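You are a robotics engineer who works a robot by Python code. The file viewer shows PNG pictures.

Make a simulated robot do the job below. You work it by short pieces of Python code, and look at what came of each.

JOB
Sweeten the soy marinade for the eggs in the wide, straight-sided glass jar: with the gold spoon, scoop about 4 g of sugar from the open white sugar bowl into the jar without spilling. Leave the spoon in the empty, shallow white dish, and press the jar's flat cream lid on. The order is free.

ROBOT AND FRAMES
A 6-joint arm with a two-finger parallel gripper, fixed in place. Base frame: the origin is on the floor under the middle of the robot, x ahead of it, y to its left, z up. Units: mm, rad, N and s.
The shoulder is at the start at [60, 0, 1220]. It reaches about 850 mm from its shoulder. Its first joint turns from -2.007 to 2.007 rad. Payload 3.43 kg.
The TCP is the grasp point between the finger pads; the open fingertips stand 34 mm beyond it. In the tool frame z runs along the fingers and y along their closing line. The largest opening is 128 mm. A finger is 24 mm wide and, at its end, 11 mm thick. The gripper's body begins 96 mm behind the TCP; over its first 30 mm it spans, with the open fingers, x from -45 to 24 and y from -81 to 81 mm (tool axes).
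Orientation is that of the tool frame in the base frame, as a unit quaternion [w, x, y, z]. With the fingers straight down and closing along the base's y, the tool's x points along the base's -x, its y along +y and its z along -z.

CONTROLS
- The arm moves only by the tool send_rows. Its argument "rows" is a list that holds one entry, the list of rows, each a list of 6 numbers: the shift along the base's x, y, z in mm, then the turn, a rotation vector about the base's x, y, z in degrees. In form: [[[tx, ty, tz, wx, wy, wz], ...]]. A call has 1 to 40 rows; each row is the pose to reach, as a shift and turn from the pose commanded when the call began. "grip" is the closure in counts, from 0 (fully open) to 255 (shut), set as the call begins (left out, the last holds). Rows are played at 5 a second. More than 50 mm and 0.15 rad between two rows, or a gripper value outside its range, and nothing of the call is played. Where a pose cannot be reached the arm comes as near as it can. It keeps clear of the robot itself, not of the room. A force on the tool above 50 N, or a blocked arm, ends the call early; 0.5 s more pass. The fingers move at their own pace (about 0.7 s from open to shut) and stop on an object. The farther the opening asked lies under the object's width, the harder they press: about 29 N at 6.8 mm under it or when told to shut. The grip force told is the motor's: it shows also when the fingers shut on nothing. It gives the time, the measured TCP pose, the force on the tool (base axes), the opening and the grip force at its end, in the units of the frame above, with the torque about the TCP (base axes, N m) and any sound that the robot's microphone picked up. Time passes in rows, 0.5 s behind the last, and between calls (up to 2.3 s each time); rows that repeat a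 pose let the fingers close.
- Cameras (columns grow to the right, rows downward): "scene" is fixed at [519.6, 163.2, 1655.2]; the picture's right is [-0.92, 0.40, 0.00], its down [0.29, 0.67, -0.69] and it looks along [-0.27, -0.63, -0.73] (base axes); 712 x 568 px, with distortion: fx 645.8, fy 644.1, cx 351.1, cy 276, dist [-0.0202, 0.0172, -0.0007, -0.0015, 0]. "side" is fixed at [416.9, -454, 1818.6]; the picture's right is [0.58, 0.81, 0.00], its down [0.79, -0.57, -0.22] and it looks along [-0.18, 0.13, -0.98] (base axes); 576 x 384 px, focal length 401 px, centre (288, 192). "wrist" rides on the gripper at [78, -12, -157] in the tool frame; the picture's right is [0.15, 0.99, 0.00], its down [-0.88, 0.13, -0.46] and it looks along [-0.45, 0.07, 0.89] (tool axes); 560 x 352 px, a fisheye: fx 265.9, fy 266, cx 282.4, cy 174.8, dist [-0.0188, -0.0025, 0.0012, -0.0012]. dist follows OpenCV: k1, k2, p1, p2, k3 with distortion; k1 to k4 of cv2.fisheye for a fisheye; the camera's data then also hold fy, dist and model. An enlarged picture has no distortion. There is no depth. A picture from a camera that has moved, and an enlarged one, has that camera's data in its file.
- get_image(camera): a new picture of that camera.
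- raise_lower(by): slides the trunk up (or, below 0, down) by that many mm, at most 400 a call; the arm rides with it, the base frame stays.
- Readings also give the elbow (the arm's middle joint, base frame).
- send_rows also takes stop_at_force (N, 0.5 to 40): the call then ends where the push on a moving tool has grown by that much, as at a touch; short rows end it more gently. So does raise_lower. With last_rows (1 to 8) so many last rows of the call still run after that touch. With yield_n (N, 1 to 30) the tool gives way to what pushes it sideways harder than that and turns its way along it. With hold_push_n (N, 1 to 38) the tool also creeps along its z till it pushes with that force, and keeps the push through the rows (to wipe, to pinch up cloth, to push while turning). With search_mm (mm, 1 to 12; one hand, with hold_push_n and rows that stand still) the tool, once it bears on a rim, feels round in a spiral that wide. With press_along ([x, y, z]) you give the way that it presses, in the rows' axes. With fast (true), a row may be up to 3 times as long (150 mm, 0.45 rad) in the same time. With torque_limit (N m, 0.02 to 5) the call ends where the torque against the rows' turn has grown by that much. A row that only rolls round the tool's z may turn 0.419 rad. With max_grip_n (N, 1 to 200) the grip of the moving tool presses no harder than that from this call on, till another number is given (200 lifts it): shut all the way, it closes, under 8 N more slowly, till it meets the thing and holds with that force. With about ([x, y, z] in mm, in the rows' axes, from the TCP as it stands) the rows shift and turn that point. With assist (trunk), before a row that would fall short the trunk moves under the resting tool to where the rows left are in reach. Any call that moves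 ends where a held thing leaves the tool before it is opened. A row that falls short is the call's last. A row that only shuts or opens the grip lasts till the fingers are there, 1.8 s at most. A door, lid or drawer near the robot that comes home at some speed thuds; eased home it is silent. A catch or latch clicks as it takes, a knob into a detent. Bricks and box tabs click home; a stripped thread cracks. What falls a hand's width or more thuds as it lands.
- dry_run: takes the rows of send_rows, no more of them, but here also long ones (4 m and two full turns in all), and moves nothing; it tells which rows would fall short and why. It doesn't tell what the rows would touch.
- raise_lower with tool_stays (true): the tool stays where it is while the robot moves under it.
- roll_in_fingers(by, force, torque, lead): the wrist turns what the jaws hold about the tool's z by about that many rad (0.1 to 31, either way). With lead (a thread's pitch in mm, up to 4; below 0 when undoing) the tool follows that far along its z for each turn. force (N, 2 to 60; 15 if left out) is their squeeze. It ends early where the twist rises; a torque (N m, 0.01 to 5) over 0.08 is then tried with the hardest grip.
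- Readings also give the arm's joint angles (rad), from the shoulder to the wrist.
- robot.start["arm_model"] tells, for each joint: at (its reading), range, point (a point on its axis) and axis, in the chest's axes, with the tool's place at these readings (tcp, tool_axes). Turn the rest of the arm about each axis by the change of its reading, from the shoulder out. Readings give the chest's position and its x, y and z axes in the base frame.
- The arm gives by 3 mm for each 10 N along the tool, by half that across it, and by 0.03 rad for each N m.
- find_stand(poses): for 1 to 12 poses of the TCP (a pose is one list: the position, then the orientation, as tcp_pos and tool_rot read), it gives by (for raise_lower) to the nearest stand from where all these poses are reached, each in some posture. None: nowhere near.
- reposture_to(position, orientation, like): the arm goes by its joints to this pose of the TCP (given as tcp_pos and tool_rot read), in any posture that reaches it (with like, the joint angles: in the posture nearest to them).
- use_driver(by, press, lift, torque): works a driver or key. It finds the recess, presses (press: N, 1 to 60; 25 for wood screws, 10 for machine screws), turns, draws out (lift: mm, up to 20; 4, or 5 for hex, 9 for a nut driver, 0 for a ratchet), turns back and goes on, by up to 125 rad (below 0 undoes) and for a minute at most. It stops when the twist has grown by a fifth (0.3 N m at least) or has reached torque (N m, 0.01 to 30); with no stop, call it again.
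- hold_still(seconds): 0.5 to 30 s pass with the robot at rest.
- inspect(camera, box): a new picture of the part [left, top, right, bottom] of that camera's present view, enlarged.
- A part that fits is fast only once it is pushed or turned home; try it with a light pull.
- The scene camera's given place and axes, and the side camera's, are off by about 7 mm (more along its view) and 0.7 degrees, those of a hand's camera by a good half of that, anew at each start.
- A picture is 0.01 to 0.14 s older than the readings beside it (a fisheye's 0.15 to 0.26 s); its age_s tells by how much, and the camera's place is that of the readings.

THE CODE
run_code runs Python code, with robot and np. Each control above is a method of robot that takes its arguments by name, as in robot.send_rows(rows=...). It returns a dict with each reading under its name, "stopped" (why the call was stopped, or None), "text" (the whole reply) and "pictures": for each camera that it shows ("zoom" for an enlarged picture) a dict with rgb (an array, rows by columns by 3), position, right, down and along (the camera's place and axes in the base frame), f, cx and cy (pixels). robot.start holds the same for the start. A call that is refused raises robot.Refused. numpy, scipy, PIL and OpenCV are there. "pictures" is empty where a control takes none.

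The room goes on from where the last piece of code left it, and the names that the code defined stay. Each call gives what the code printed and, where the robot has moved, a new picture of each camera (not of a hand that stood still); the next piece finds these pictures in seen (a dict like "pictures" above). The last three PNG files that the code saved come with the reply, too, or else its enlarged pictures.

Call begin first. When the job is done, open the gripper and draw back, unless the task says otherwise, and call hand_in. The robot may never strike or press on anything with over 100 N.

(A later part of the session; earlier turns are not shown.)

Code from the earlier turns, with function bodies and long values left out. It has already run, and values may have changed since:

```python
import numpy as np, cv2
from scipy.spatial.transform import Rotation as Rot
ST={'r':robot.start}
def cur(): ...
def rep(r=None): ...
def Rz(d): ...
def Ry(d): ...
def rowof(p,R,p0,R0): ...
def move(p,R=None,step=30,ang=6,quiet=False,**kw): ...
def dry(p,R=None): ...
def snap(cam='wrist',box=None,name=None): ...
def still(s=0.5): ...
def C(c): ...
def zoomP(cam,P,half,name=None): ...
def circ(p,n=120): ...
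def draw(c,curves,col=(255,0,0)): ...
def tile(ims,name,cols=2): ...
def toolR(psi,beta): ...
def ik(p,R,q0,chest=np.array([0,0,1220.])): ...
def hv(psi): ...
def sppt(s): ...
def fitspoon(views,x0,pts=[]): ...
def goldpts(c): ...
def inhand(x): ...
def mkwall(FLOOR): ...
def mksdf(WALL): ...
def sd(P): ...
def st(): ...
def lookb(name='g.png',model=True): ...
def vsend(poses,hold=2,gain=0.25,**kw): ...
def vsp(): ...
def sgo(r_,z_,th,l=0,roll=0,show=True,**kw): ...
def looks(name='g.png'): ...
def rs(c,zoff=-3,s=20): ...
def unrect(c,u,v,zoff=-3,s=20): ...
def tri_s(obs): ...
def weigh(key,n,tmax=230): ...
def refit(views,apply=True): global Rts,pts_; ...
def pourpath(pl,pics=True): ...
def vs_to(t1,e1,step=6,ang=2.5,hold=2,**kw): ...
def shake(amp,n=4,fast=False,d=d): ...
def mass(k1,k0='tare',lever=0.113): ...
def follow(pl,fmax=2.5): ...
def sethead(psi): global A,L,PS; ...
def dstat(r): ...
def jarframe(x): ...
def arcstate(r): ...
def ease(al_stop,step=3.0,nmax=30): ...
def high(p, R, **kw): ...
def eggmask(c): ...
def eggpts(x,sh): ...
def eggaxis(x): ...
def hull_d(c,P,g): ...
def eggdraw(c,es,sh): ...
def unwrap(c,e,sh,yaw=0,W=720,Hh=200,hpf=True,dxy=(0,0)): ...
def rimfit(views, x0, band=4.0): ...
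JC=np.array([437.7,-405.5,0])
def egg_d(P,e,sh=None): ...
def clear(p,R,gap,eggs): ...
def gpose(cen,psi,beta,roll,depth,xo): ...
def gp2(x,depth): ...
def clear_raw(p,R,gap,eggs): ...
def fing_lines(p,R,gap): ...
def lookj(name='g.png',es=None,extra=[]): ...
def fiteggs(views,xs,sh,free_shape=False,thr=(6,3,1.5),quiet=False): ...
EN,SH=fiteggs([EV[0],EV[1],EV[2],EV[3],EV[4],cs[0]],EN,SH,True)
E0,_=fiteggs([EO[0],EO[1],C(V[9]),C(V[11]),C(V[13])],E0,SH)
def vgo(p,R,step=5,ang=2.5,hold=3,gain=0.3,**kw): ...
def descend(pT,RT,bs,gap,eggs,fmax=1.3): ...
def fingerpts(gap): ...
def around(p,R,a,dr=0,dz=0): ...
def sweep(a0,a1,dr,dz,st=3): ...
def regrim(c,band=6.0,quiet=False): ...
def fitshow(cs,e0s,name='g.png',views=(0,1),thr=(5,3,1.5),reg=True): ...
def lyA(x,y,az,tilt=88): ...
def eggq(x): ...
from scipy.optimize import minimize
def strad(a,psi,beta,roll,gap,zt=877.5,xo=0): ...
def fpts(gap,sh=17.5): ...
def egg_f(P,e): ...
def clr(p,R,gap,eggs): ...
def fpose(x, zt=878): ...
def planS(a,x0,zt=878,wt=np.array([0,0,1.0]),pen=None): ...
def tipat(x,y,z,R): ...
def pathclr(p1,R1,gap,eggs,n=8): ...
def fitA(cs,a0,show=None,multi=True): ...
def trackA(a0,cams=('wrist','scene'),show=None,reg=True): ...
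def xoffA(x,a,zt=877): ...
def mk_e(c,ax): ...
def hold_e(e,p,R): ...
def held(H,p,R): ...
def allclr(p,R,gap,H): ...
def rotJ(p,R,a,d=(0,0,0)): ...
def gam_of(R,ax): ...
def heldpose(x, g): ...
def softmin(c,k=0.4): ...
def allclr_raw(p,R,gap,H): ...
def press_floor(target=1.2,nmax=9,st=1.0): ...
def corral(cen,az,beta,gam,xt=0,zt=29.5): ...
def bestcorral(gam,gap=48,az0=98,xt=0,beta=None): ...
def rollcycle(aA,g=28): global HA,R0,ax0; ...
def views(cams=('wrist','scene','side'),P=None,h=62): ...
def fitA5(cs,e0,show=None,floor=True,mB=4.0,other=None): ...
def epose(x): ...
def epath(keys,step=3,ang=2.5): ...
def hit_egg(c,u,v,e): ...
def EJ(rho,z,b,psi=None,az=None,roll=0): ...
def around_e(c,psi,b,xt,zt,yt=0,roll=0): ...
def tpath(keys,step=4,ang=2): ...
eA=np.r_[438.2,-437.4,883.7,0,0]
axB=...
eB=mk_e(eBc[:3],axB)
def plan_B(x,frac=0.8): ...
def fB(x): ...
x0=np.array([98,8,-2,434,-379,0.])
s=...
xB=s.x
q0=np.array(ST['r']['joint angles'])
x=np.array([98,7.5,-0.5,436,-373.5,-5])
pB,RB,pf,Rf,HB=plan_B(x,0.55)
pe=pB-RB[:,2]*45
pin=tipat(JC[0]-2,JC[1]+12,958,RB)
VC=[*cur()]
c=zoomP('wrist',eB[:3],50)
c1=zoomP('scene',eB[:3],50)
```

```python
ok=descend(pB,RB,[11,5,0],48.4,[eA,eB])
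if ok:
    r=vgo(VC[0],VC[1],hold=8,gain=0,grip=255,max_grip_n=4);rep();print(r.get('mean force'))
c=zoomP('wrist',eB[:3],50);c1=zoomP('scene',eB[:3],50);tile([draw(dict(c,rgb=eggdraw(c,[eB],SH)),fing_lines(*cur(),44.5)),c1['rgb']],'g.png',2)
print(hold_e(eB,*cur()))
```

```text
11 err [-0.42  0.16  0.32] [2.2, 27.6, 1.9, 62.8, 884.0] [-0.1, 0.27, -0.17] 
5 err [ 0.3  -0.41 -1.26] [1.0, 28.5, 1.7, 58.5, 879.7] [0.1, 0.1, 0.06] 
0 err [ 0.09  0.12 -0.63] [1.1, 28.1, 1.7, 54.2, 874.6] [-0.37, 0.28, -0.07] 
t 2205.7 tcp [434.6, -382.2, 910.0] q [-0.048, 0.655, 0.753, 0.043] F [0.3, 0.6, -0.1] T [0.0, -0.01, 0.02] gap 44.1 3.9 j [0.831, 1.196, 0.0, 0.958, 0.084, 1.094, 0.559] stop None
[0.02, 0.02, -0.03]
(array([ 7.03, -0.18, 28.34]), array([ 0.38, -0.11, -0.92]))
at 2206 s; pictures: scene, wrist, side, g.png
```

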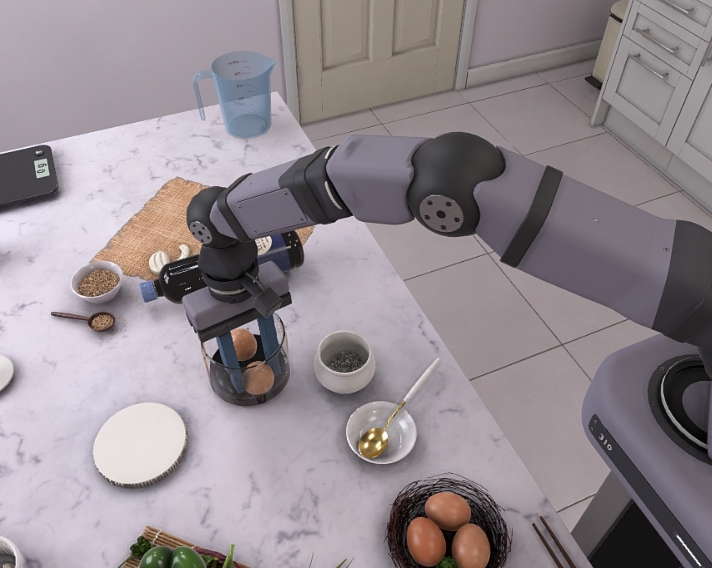

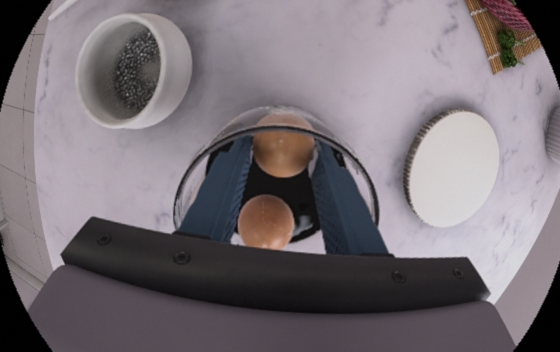

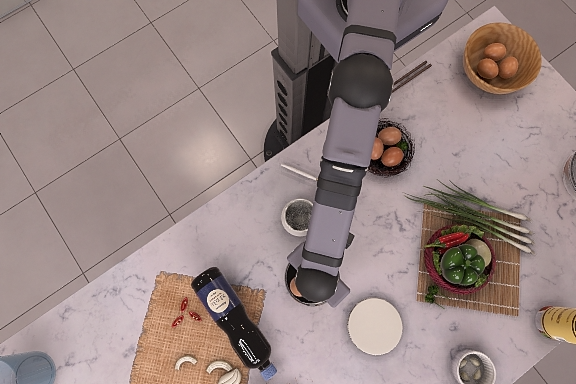

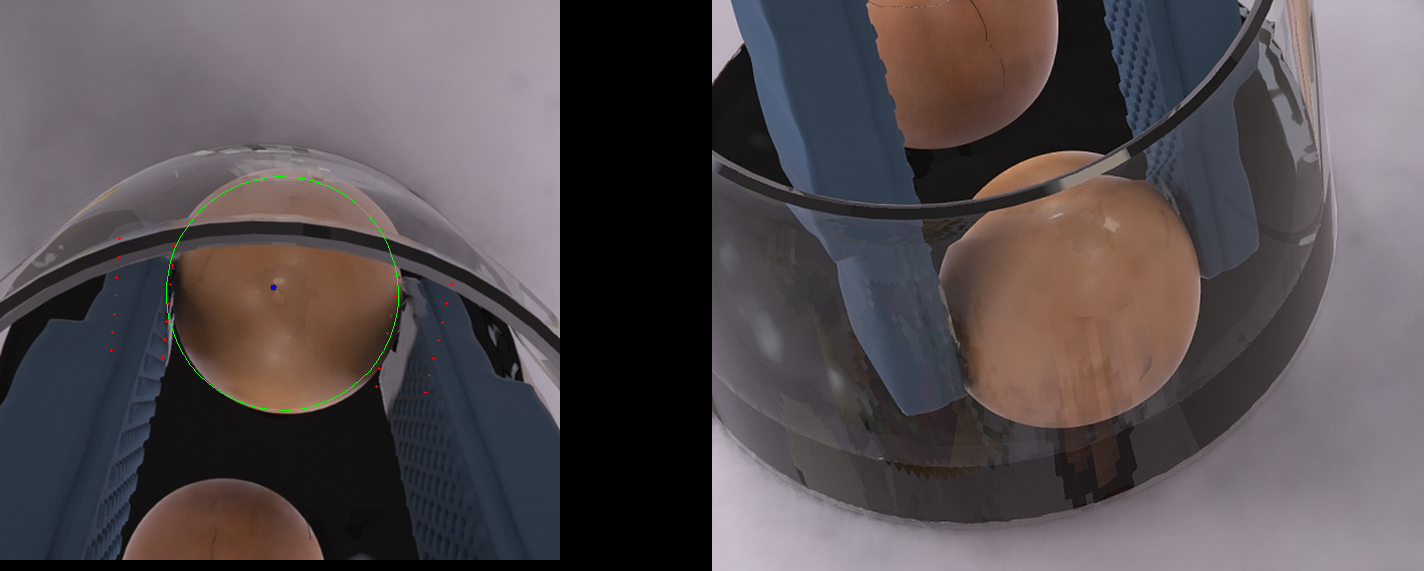

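```python
p,R=cur();HB=hold_e(eB,p,R)
Rf=Rz(-4)@Rot.from_rotvec(-0.57*np.array([eB[3],eB[4],0])).as_matrix()@R;pf=np.array([436,-373.7,886.5])-Rf@HB[0]
print(ik(pf,Rf,np.array(ST['r']['joint angles'])),clr(pf,Rf,47.5,[eA]));dry(pf,Rf)
r=vgo(VC[0]+[0.3,-2,3],VC[1],step=1.5,hold=2,stop_at_force=2.5);print(r.get('mean force'))
r=vgo(pf,Rf,step=1.5,ang=1,hold=4,stop_at_force=2.5);rep();print(r.get('mean force'))
eh=held(HB,*cur());print(eh,np.linalg.norm((eh[:3]-JC)[:2]),np.degrees(np.arccos(eggaxis(eh)[2])))
r=press_floor(target=-0.1,nmax=7,st=0.9)
if r['mean force'][2]>0.9: r=vgo(VC[0]+[0,0,0.7],VC[1],hold=4,gain=0);print(r.get('mean force'))
eh=held(HB,*cur());print(eh,np.linalg.norm((eh[:3]-JC)[:2]))
c=zoomP('wrist',eB[:3],50);c1=zoomP('scene',eB[:3],50);tile([eggdraw(c,[eh],SH),eggdraw(c1,[eh],SH)],'g.png',2)
```

```text
(array([0.85, 1.56, 0.  , 0.23, 0.12, 1.59, 0.64]), np.float64(1.6391353842800371)) [ 4.35 25.82]
every row is in reach
[-0.33, 0.17, -0.65]
t 2213.7 tcp [437.6, -384.9, 911.9] q [-0.116, 0.676, 0.724, 0.069] F [1.3, -0.1, 0.0] T [-0.04, -0.02, -0.04] gap 44.0 3.4 j [0.848, 1.625, 0.0, 0.129, 0.113, 1.634, 0.648] stop None
[-0.07, -0.14, -0.34]
[ 434.89 -370.86  886.44   -0.12   -0.06] 34.757994391298126 7.514363808642826
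[ 437.4 -384.8  911.8] [0.31, -1.09, -0.92] 43.6 
[ 435.5 -384.9  910.1] [-0.08, 0.01, -0.3] 43.4 
[ 435.9 -385.7  910.3] [0.12, 0.22, -0.32] 43.4 
[ 436.6 -385.7  908.3] [0.26, -0.17, -0.4] 43.4 
[ 435.7 -385.   906.8] [-0.15, -0.06, -0.15] 43.4 
[ 435.9 -384.9  906.8] [0.14, -0.02, -0.63] 43.4 
[ 435.8 -384.9  906.7] [0.13, -0.05, 1.89] 43.4 
[0.08, -0.32, 0.91]
[ 433.07 -370.72  881.26   -0.12   -0.06] 35.08345064948168
at 2226 s; pictures: scene, wrist, side, g.png
```

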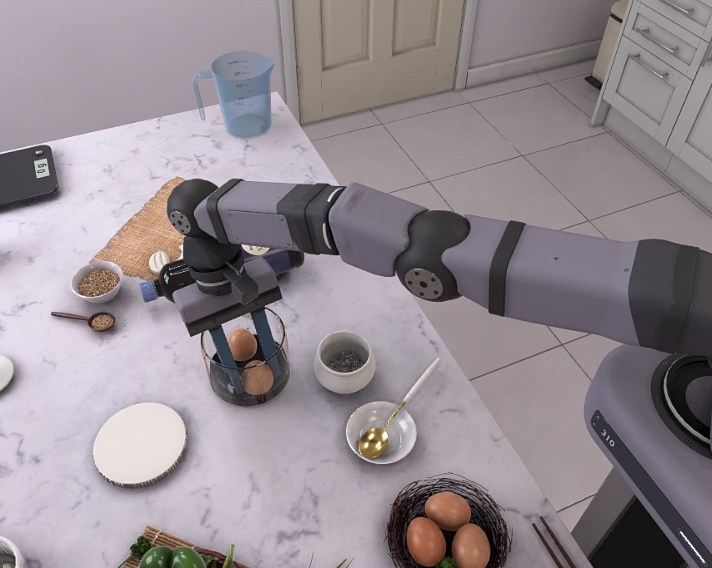

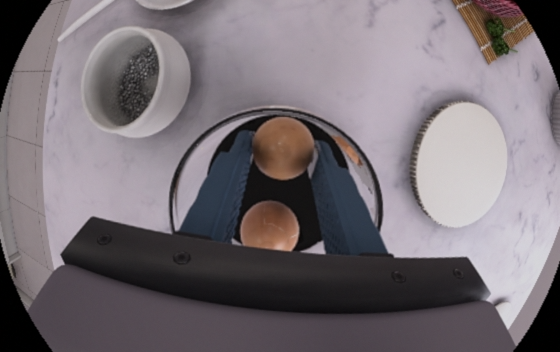

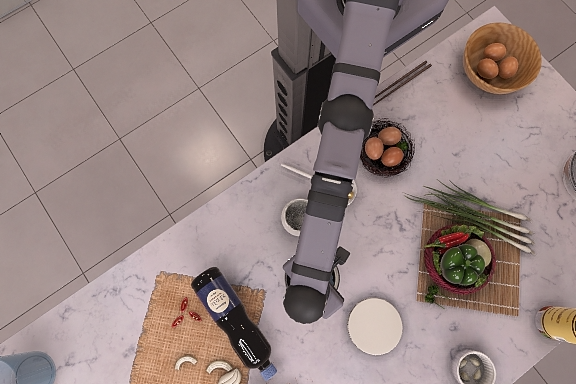

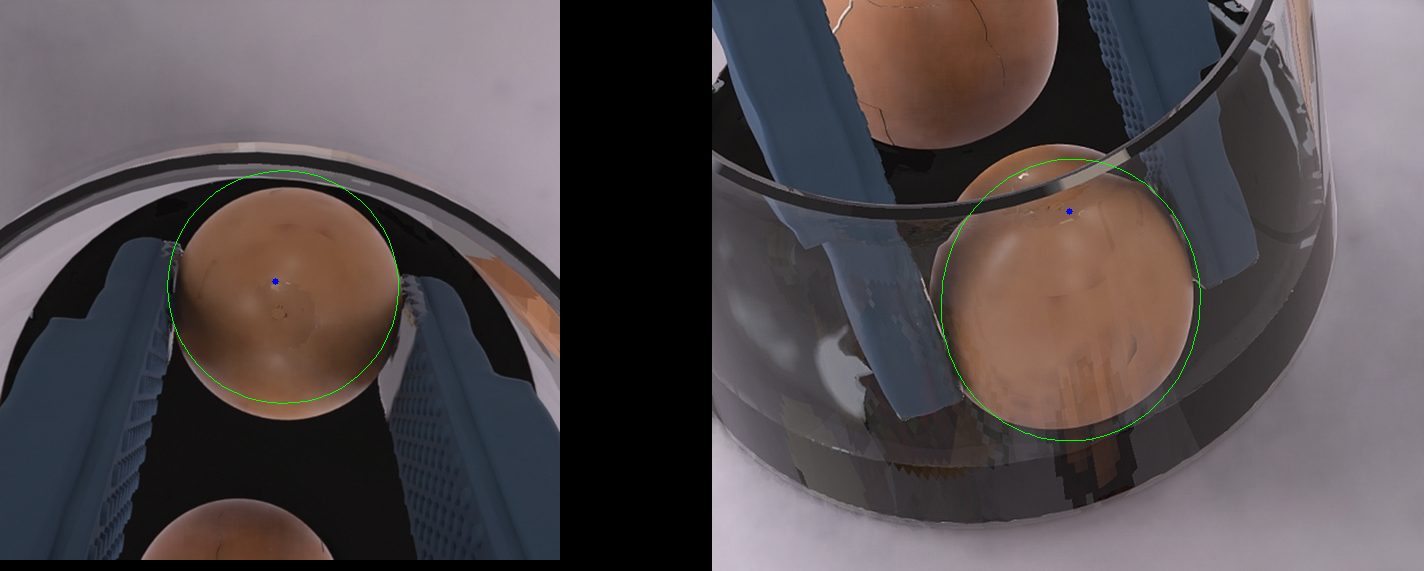

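```python
r=vgo(VC[0],VC[1],hold=6,gain=0,grip=159);rep();print(r.get('mean force'))
still(2)
c2=zoomP('wrist',eB[:3],50);c3=zoomP('scene',eB[:3],50);tile([c['rgb'],c2['rgb'],c3['rgb']],'g.png',3)
```

```text
t 2230.2 tcp [436.0, -385.1, 906.7] q [-0.116, 0.677, 0.724, 0.068] F [-0.5, -0.8, 0.4] T [-0.01, -0.03, -0.01] gap 48.9 0.1 j [0.85, 1.553, 0.0, 0.293, 0.113, 1.539, 0.637] stop None
[-0.03, 0.19, -0.11]
at 2232 s; pictures: scene, wrist, side
```

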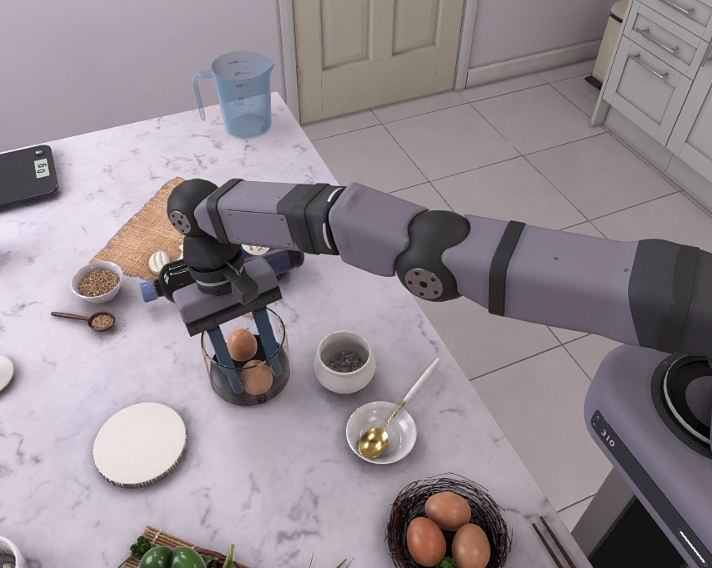

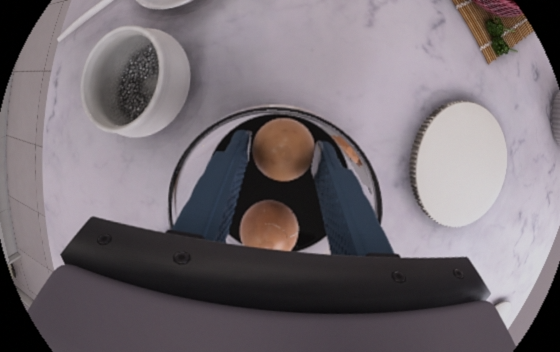

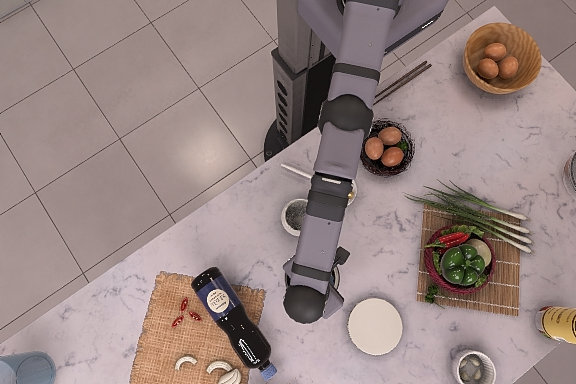

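```python
c2r=regrim(zoomP('wrist',JC+[0,10,890],60))
eB3=fitA5([c2r,c3],np.r_[435,-375,883.7,0,0],'g.png',other=eA)
tile([c['rgb'],c2['rgb']],'h.png',2);print(hold_e(eB3,*cur()))
```

```text
wrist rim offset [-0.7  -0.81  0.02] 38 0.08165535016817671
egg [ 435.1  -372.61  882.38] tilt 12 az 94 bottom 853.1 rho 33.0 azw 95 wallgap 1.1 inl 0.58 off [0.39 1.2  0.08 0.11]
(array([ 5.67,  1.45, 26.67]), array([ 0.46, -0.06, -0.89]))
at 2232 s; pictures: g.png, h.png
```

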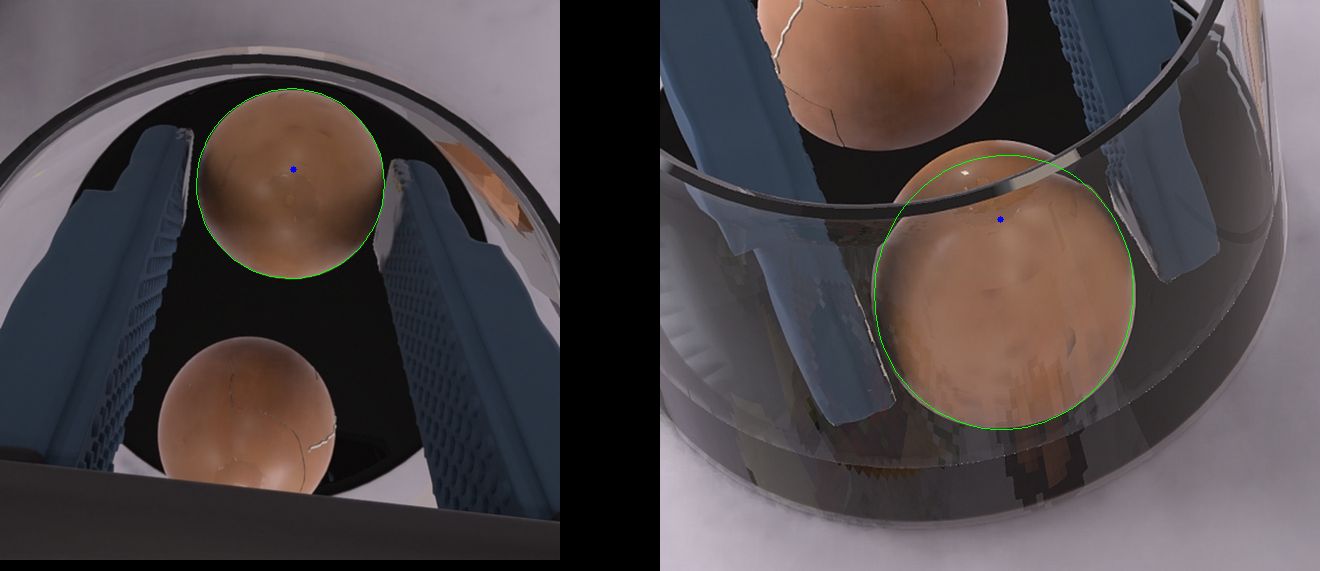

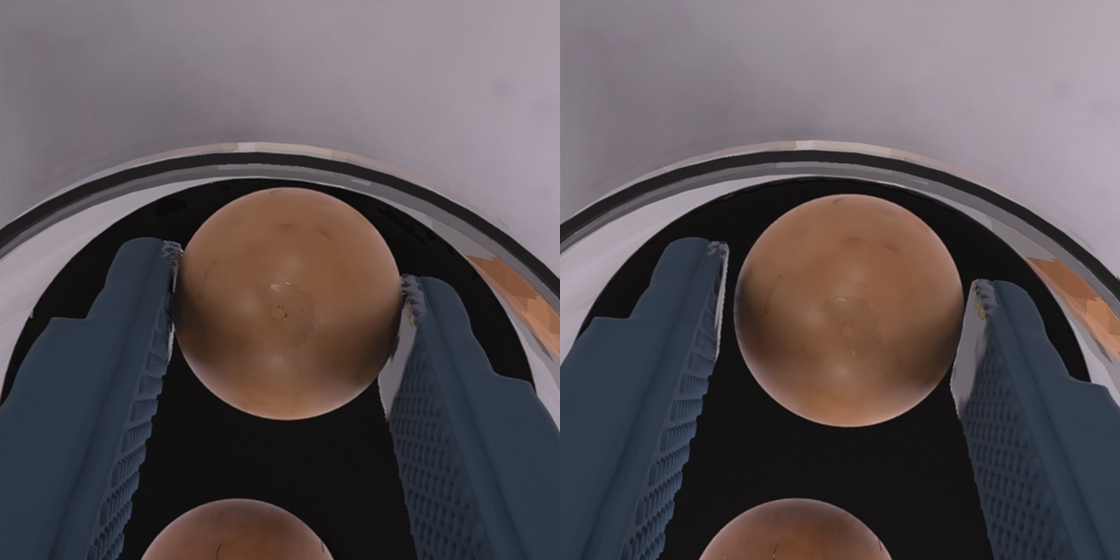

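```python
eB=np.r_[435.1,-374.3,883.7,0,0]
p0,R0=VC[0].copy(),VC[1].copy();tip0=p0+R0[:,2]*34
sg=1 if (R0@Ry(1))[2,2]<R0[2,2] else -1
ps=[]
for t in np.linspace(0,1,13)[1:]:
    Rn=R0@Ry(sg*7*t);ps.append((tip0-R0[:,2]*18*t-R0[:,0]*2*t+R0[:,1]*0.3-Rn[:,2]*34,Rn))
print(np.min([clr(*q_,48.9,[eB,eA]) for q_ in ps],0),clr(*cur(),48.9,[eB,eA]))
print(robot.dry_run(rows=[[rowof(*q_,p0,R0) for q_ in ps]])['text'][:200])
r=vsend(ps,2,0.1,stop_at_force=2.5);rep()
R1=toolR(98,0);p1=tipat(JC[0],JC[1]+14,925,toolR(98,5))
print(pathclr(p1,toolR(98,5),48.9,[eB,eA]))
r=vgo(p1,toolR(98,5),step=3,ang=1.5,hold=1,stop_at_force=2.5);rep()
r=vgo(tipat(JC[0],JC[1]+8,990,R1),R1,step=6,hold=2,stop_at_force=3);rep()
vs=[regrim(zoomP('wrist',JC+[0,0,895],58)),zoomP('scene',JC+[0,0,895],62)]
eB=fitA5(vs,eB,'g.png',other=eA);eA2=fitA5(vs,eA,None,other=eB)
tile([unwrap(vs[0],np.r_[eB[:3],0,0],SH),unwrap(vs[1],np.r_[eB[:3],0,0],SH),unwrap(vs[0],eA,SH),unwrap(vs[1],eA,SH)],'h.png',2)
```

```text
[ 3.45  0.93 24.25] [ 0.87  0.89 28.58]
every row is in reach
t 2235.2 tcp [437.0, -386.4, 924.9] q [-0.073, 0.679, 0.73, 0.026] F [0.3, -0.5, -0.1] T [-0.02, 0.01, -0.01] gap 48.9 0.0 j [0.817, 1.246, 0.0, 0.806, 0.045, 1.237, 0.665] stop None
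[ 3.79  2.11 27.09]
t 2238.2 tcp [436.3, -393.6, 958.2] q [-0.032, 0.655, 0.755, 0.027] F [0.1, -0.1, -0.3] T [-0.03, -0.03, 0.0] gap 48.9 0.1 j [0.829, 1.094, 0.0, 0.986, 0.054, 1.131, 0.576] stop None
t 2241.3 tcp [437.3, -395.6, 1024.6] q [0.003, 0.654, 0.757, -0.002] F [0.0, 0.0, -0.9] T [0.01, 0.03, -0.02] gap 48.9 0.0 j [0.808, 0.909, 0.0, 1.11, -0.003, 1.115, 0.62] stop None
wrist rim offset [ 0.3  -1.06  0.52] 42 0.02139711027098201
egg [ 435.26 -371.73  882.47] tilt 25 az 111 bottom 853.9 rho 33.9 azw 94 wallgap -0.5 inl 0.56 off [0.02 1.69 0.09 0.11]
egg [ 437.73 -437.28  883.66] tilt 6 az 105 bottom 854.2 rho 31.8 azw 270 wallgap 2.0 inl 0.95 off [ 0.92 -0.73  0.03 -0.05]
at 2241 s; pictures: scene, wrist, side, g.png, h.png
```

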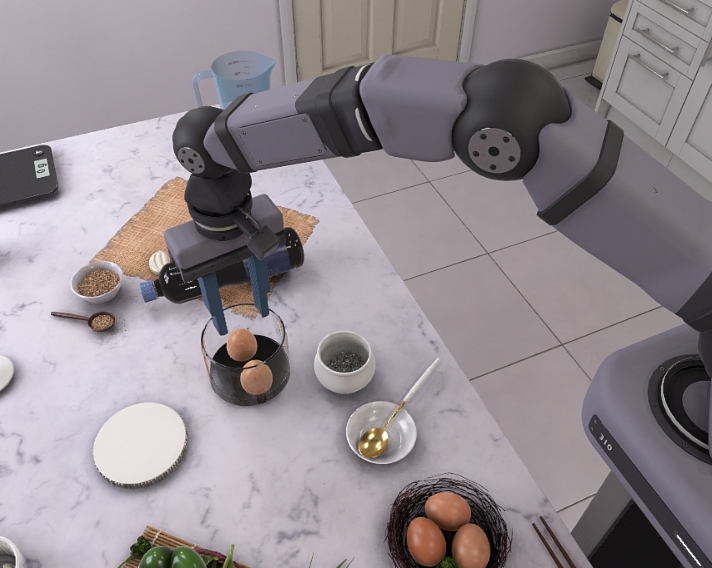

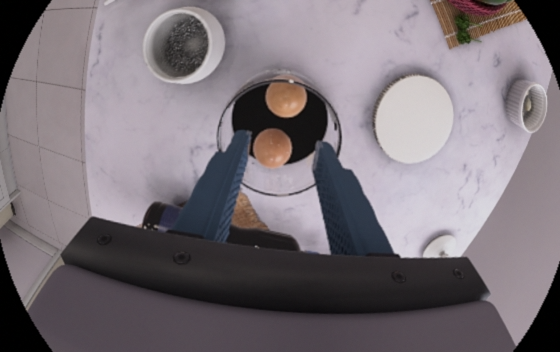

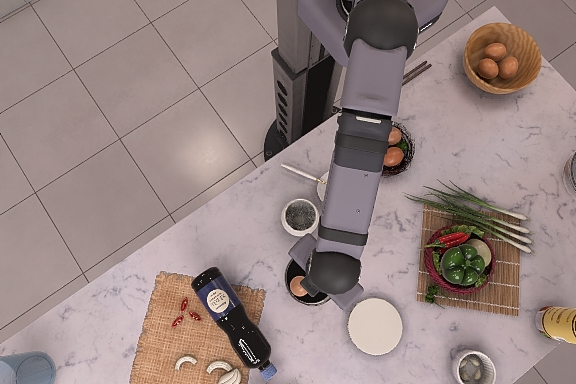

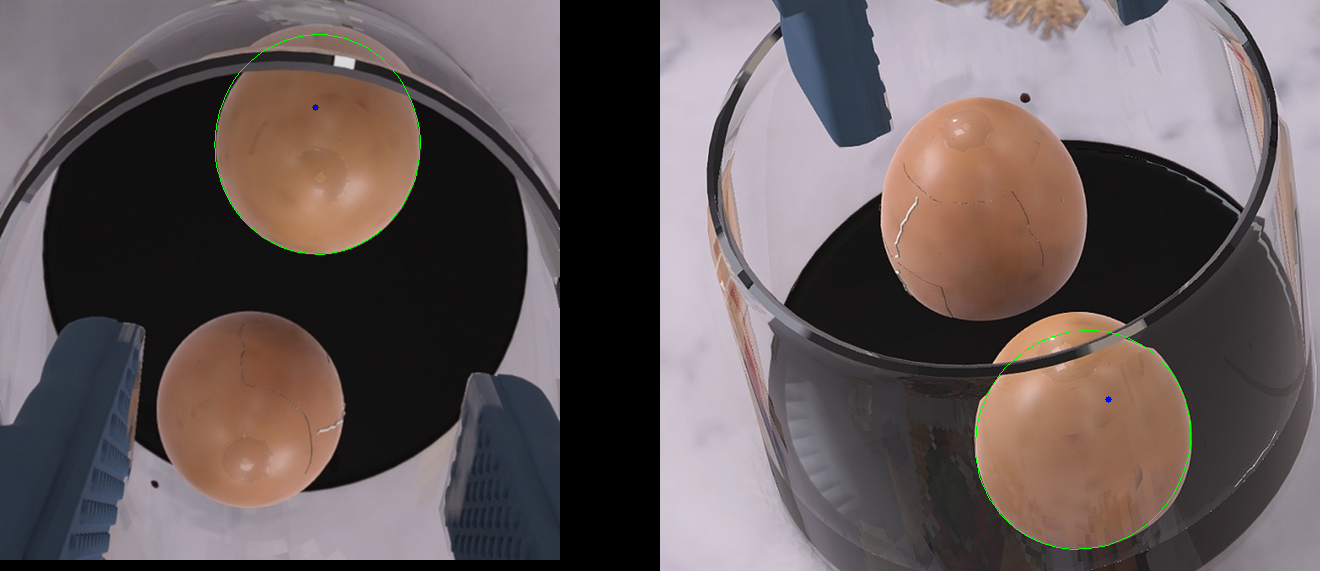

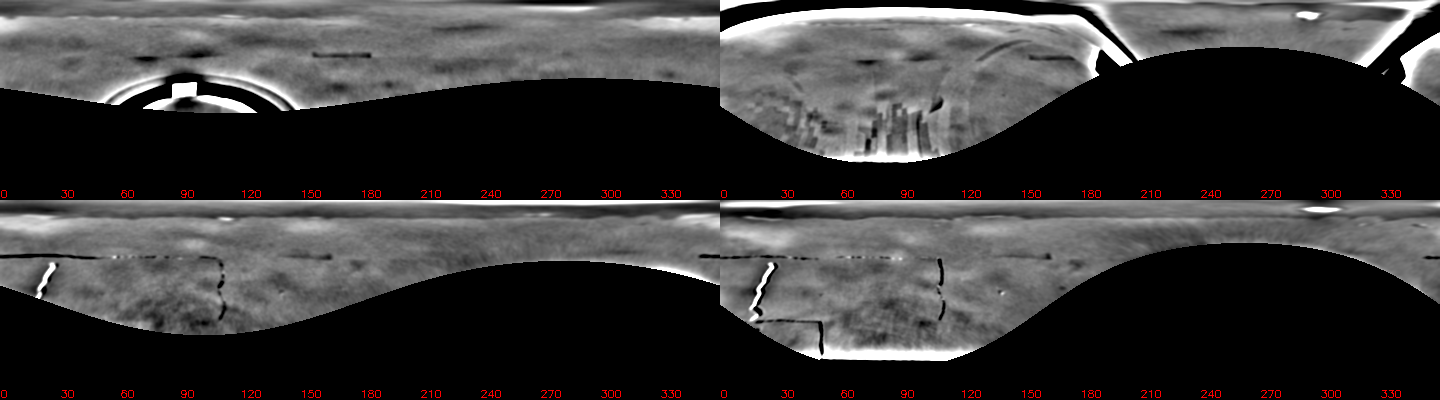

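```python
eB=np.r_[435.2,-374.0,883.7,0,0]
psiL=-32.5;RL=toolR(psiL+180,-16);LC=np.array([610.2,-350.3,862.5]);pL=np.array([602.3,-345.3,887.2])
p,R=cur()
high(p+[0,0,25],R)
r=move(cur()[0],cur()[1],quiet=True,grip=0,max_grip_n=200);still(1.0)
pH=np.array([570,-325,1035.]);dry(pH,RL)
high(pH,RL);rep()
pH2=pL-RL[:,2]*100;print(pH2);dry(pH2,RL);dry(pL,RL)
cl=[zoomP('wrist',LC,85),zoomP('scene',LC,85),zoomP('side',LC,85)]
tile([draw(c,[circ([*LC,61.5],60)])[:,:660] for c in cl],'g.png',3)
```

```text
every row is in reach
t 2246.6 tcp [570.3, -324.5, 1035.7] q [0.135, 0.277, 0.951, -0.04] F [0.2, 0.4, 0.4] T [-0.02, 0.02, 0.0] gap 127.5 0.0 j [0.564, 0.867, 0.0, 1.18, -0.005, 0.812, 0.007] stop None
[ 579.05 -330.49  983.33]
every row is in reach
every row is in reach
at 2247 s; pictures: scene, wrist, side, g.png
```

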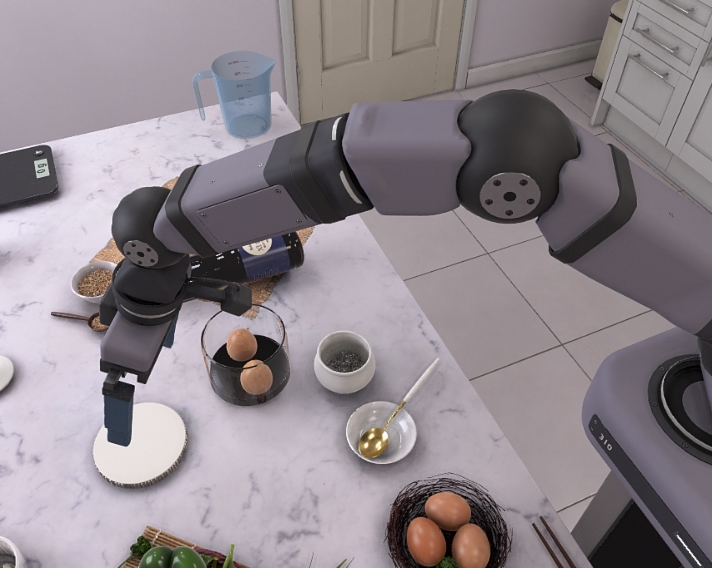

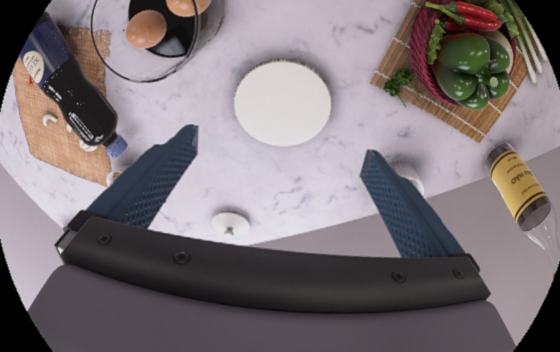

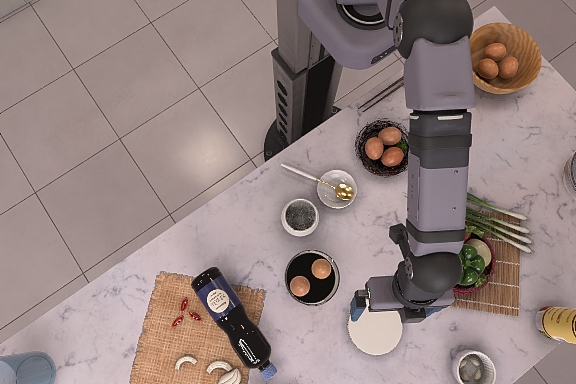

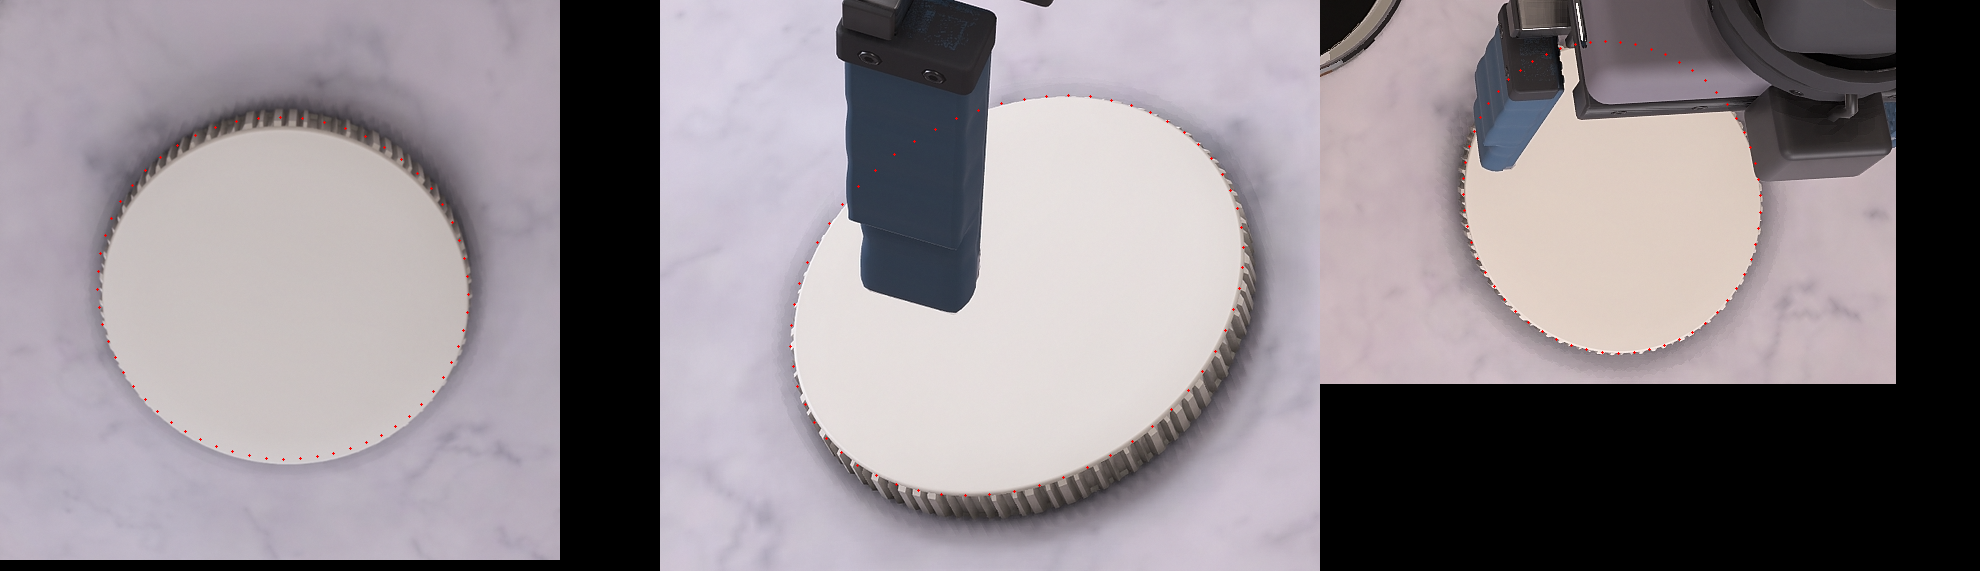

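```python
cj=[zoomP('scene',JC+[0,0,930],70),zoomP('side',JC+[0,0,930],70)]
print(rimfit(cj,[*JC[:2],944.5,58.2]))
VC=[*cur()]
r=vgo(pH2,RL,step=12,hold=1,stop_at_force=4);rep()
r=vgo(pL-RL[:,2]*40,RL,step=5,hold=1,stop_at_force=3);rep()
r=vgo(pL-RL[:,2]*18,RL,step=4,hold=4,stop_at_force=3);rep();print(r.get('mean force'))
def lidlook(P,name='g.png',gap=127.5):
    p,R=cur();cs=[]
    for sg in (-1,1): cs.append(zoomP('wrist',P+R[:,1]*63*sg,22))
    cs.append(zoomP('scene',P,90))
    tile([draw(c,[circ([*P,61.8],240)]+fing_lines(p,R,gap))[:,:660] for c in cs],name,3);return cs
cl=lidlook(LC);p,R=cur();print((LC-p)@R)
```

```text
(array([ 437.71, -405.83,  944.08,   58.06]), np.float64(0.3101973221282286))
t 2249.2 tcp [578.6, -330.0, 984.2] q [0.134, 0.278, 0.95, -0.041] F [-0.3, 0.3, -0.5] T [0.07, -0.02, -0.01] gap 127.5 0.0 j [0.567, 0.993, 0.0, 1.126, -0.003, 0.742, 0.005] stop None
t 2252.2 tcp [592.0, -339.8, 926.0] q [0.132, 0.279, 0.95, -0.037] F [-0.1, 0.2, -1.0] T [0.0, 0.01, 0.0] gap 127.5 0.1 j [0.569, 1.18, 0.0, 0.955, 0.005, 0.73, -0.003] stop None
t 2254.3 tcp [597.7, -343.0, 903.0] q [0.132, 0.279, 0.95, -0.037] F [-0.1, -0.3, 0.7] T [0.0, 0.0, 0.02] gap 127.5 0.0 j [0.567, 1.265, 0.0, 0.864, 0.003, 0.737, 0.0] stop None
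[-0.11, -0.4, 0.0]
[-2.91  0.48 42.91]
at 2254 s; pictures: scene, wrist, side, g.png
```

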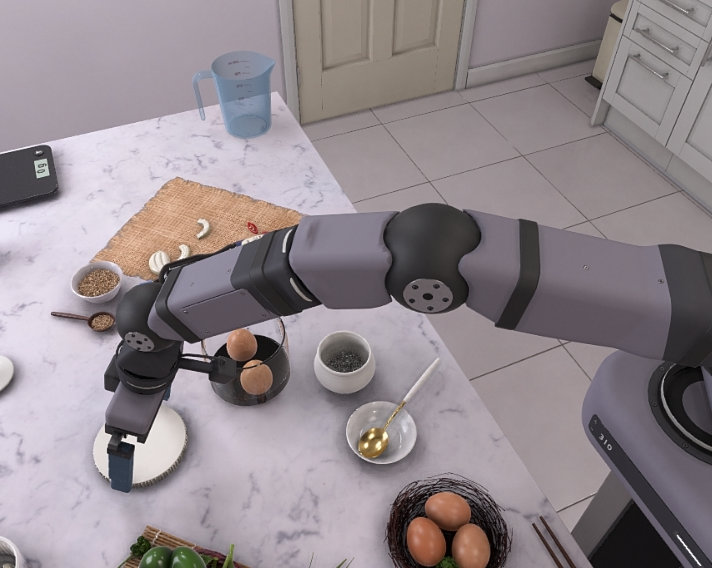

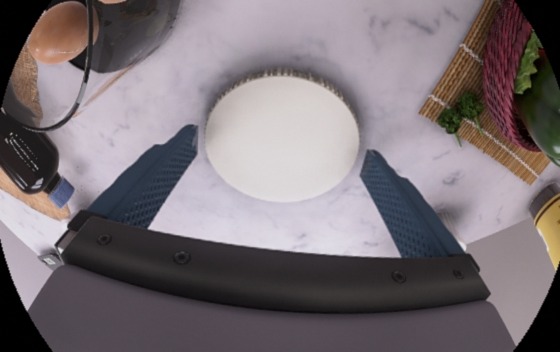

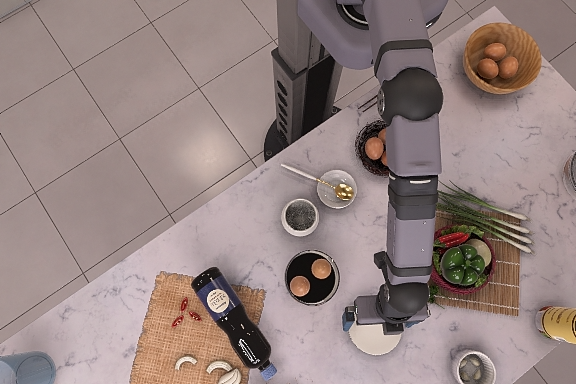

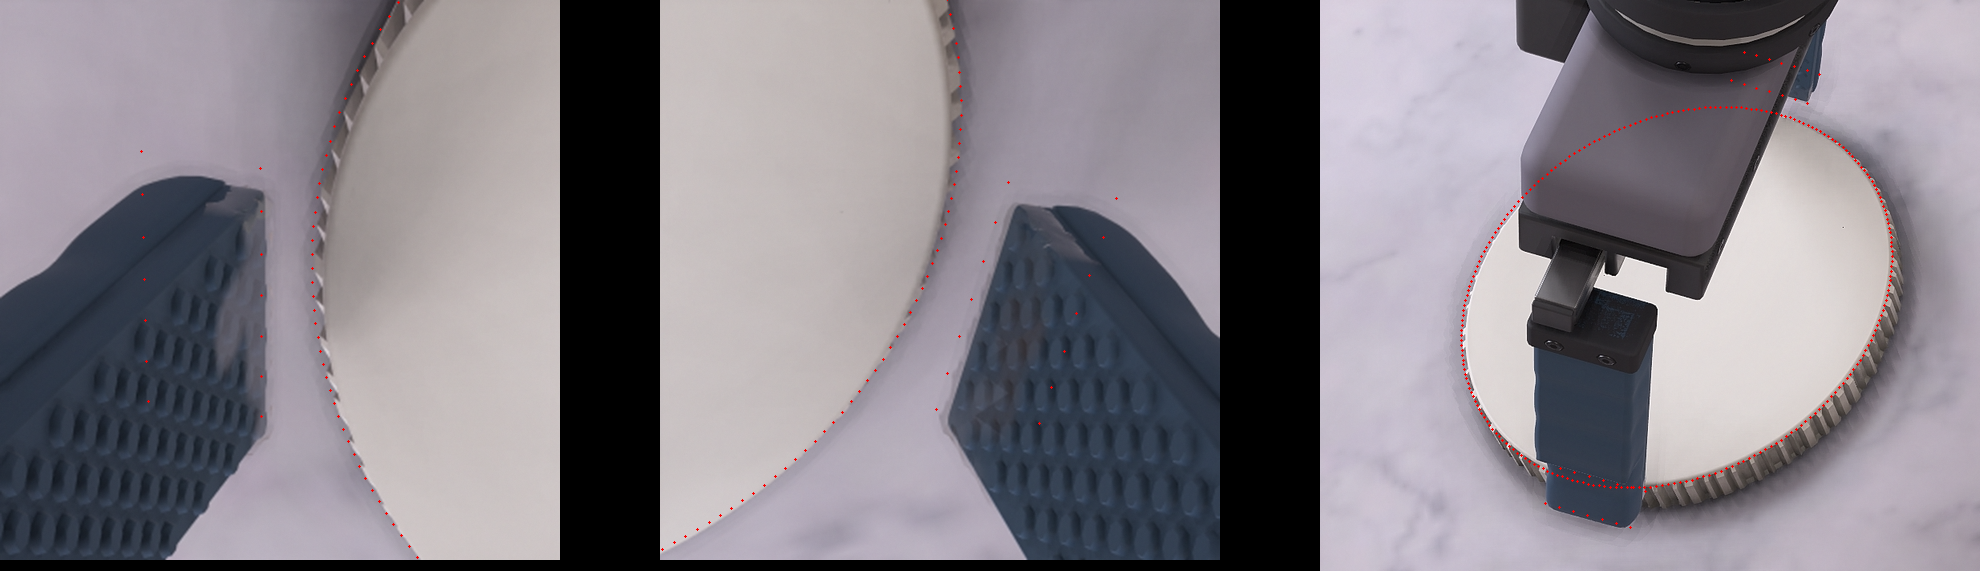

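```python
Lmid=np.array([610.4,-350.3,858.0])
def lidpose(zc):  # zc: height of the lowest fingertip corner
    p=Lmid-RL@np.array([3.0,0.2,30.0]);low=(p+RL@np.array([12,0,34]))[2]
    return p+RL[:,2]*(low-zc)/(-RL[2,2])
print(lidpose(851),pL);dry(lidpose(849),RL)
r=vgo(lidpose(866),RL,step=2,hold=3,stop_at_force=2.5);print(((Lmid-cur()[0])@cur()[1]),r.get('mean force'),r['stopped'])
for zc in (860,856,853,851.5,850.3,849.2):
    r=vgo(lidpose(zc),RL,step=1.5,hold=3,stop_at_force=2.5);p,R=cur()
    print(zc,'low',[round((p+R@np.array([12,s*69,34]))[2],1) for s in (-1,1)],(Lmid-p)@R,r.get('mean force'),r['stopped'] or '')
    if r['stopped'] or np.linalg.norm(r['mean force'])>1.2: break
cl=lidlook(LC)
```

```text
[ 605.91 -347.68  886.99] [ 602.3 -345.3  887.2]
every row is in reach
[ 4.24 -1.27 46.08] [-0.24, 0.11, -0.04] None
860 low [np.float64(859.5), np.float64(860.0)] [ 3.73  0.06 38.12] [0.24, 0.02, -0.2] 
856 low [np.float64(857.6), np.float64(858.1)] [ 2.96  0.59 36.37] [-0.11, -0.09, -0.05] 
853 low [np.float64(851.6), np.float64(851.2)] [ 3.54 -0.21 29.58] [0.13, 0.16, -0.12] 
851.5 low [np.float64(853.0), np.float64(852.6)] [ 3.27  1.52 31.11] [-0.09, -0.18, 0.13] 
850.3 low [np.float64(851.0), np.float64(850.6)] [ 2.53  0.46 29.24] [0.17, -0.26, -0.14] 
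849.2 low [np.float64(849.4), np.float64(849.4)] [ 3.05  0.62 27.63] [-0.25, -0.06, 1.3]
at 2264 s; pictures: scene, wrist, side, g.png
```

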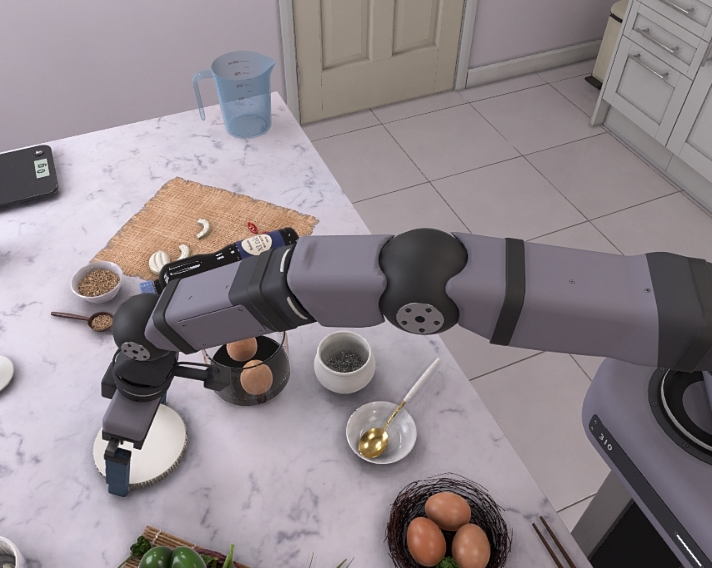

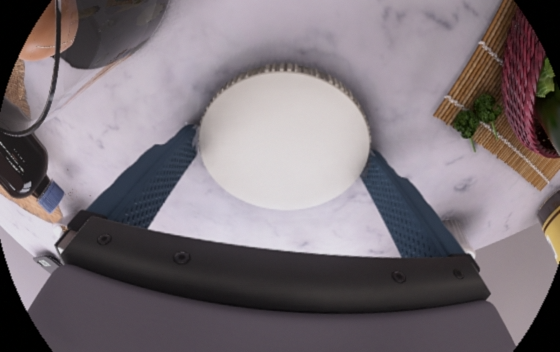

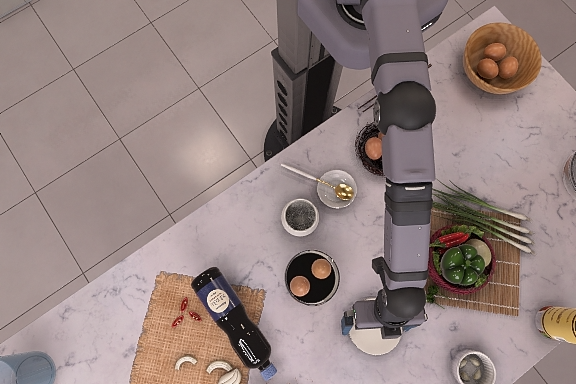

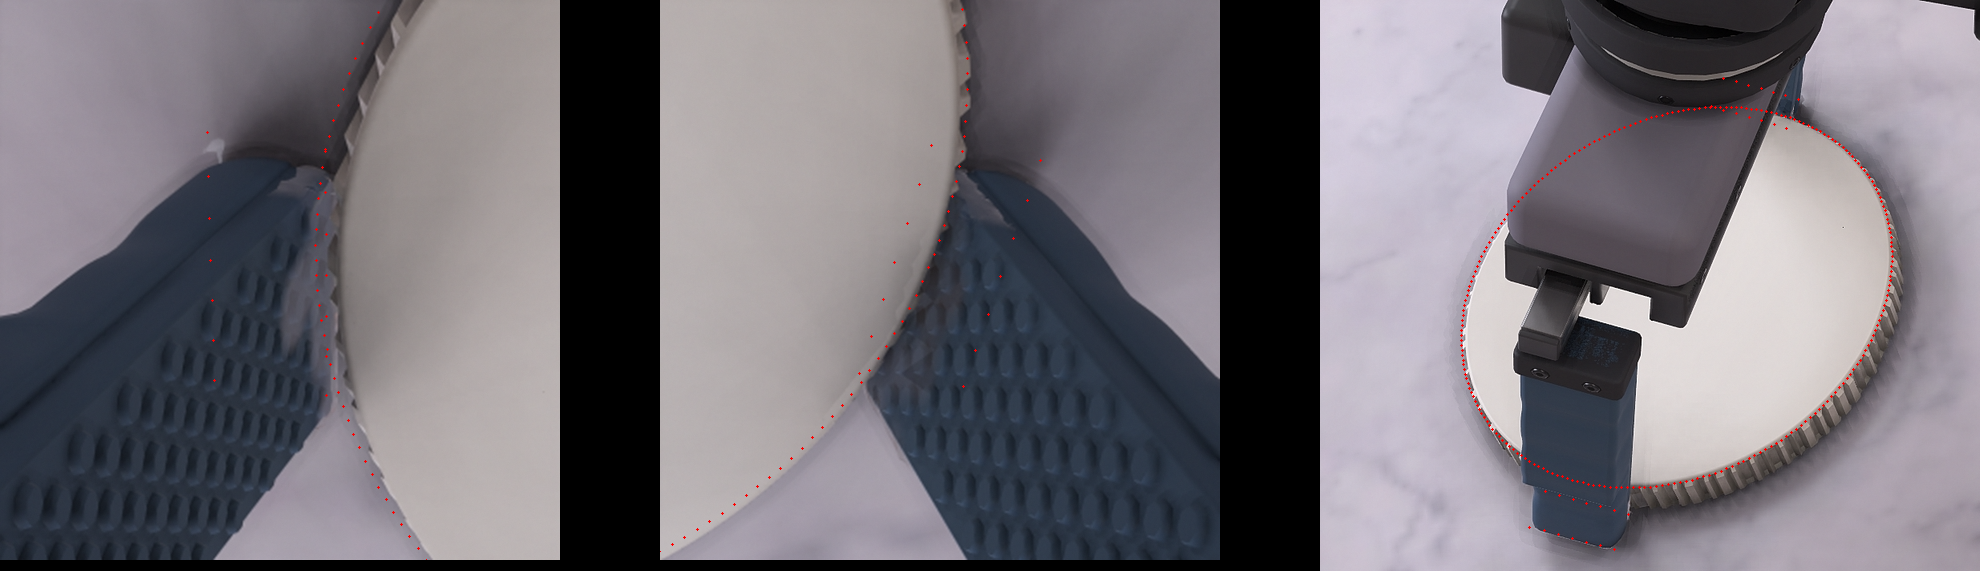

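```python
r=vgo(VC[0]+[0,0,1.2]+RL[:,1]*0.8,VC[1],hold=4,gain=0);print(cur()[0],r.get('mean force'))
r=vgo(VC[0],VC[1],hold=8,gain=0,grip=255,max_grip_n=200);rep();print(r.get('mean force'))
pG,RG=cur();w0=snap('wrist')
cg=[zoomP('scene',LC,85),zoomP('side',LC,85)]
r=vgo(VC[0]+[0,0,8],VC[1],step=2,hold=8,gain=0.2,stop_at_force=6);rep();print(r.get('mean force'))
w1=snap('wrist');cs_=zoomP('scene',LC,85)
tile([cv2.resize(w0['rgb'][40:240,160:420],None,fx=2.5,fy=2.5),cv2.resize(w1['rgb'][40:240,160:420],None,fx=2.5,fy=2.5),cs_['rgb']],'g.png',2)
```

```text
[ 606.1 -348.2  885.4] [0.04, -0.25, 0.27]
t 2266.8 tcp [606.7, -346.9, 885.8] q [0.134, 0.275, 0.951, -0.039] F [-0.4, -0.1, -0.1] T [0.02, -0.01, 0.01] gap 122.3 28.7 j [0.567, 1.367, 0.0, 0.721, 0.0, 0.777, -0.002] stop None
[-0.11, 0.15, 0.19]
t 2269.4 tcp [607.9, -346.1, 894.7] q [0.134, 0.275, 0.951, -0.039] F [-0.3, 0.6, 0.0] T [0.0, 0.01, 0.01] gap 122.3 28.8 j [0.565, 1.342, 0.0, 0.74, 0.0, 0.78, 0.0] stop None
[0.19, -0.1, -0.21]
at 2269 s; pictures: scene, wrist, side, g.png
```

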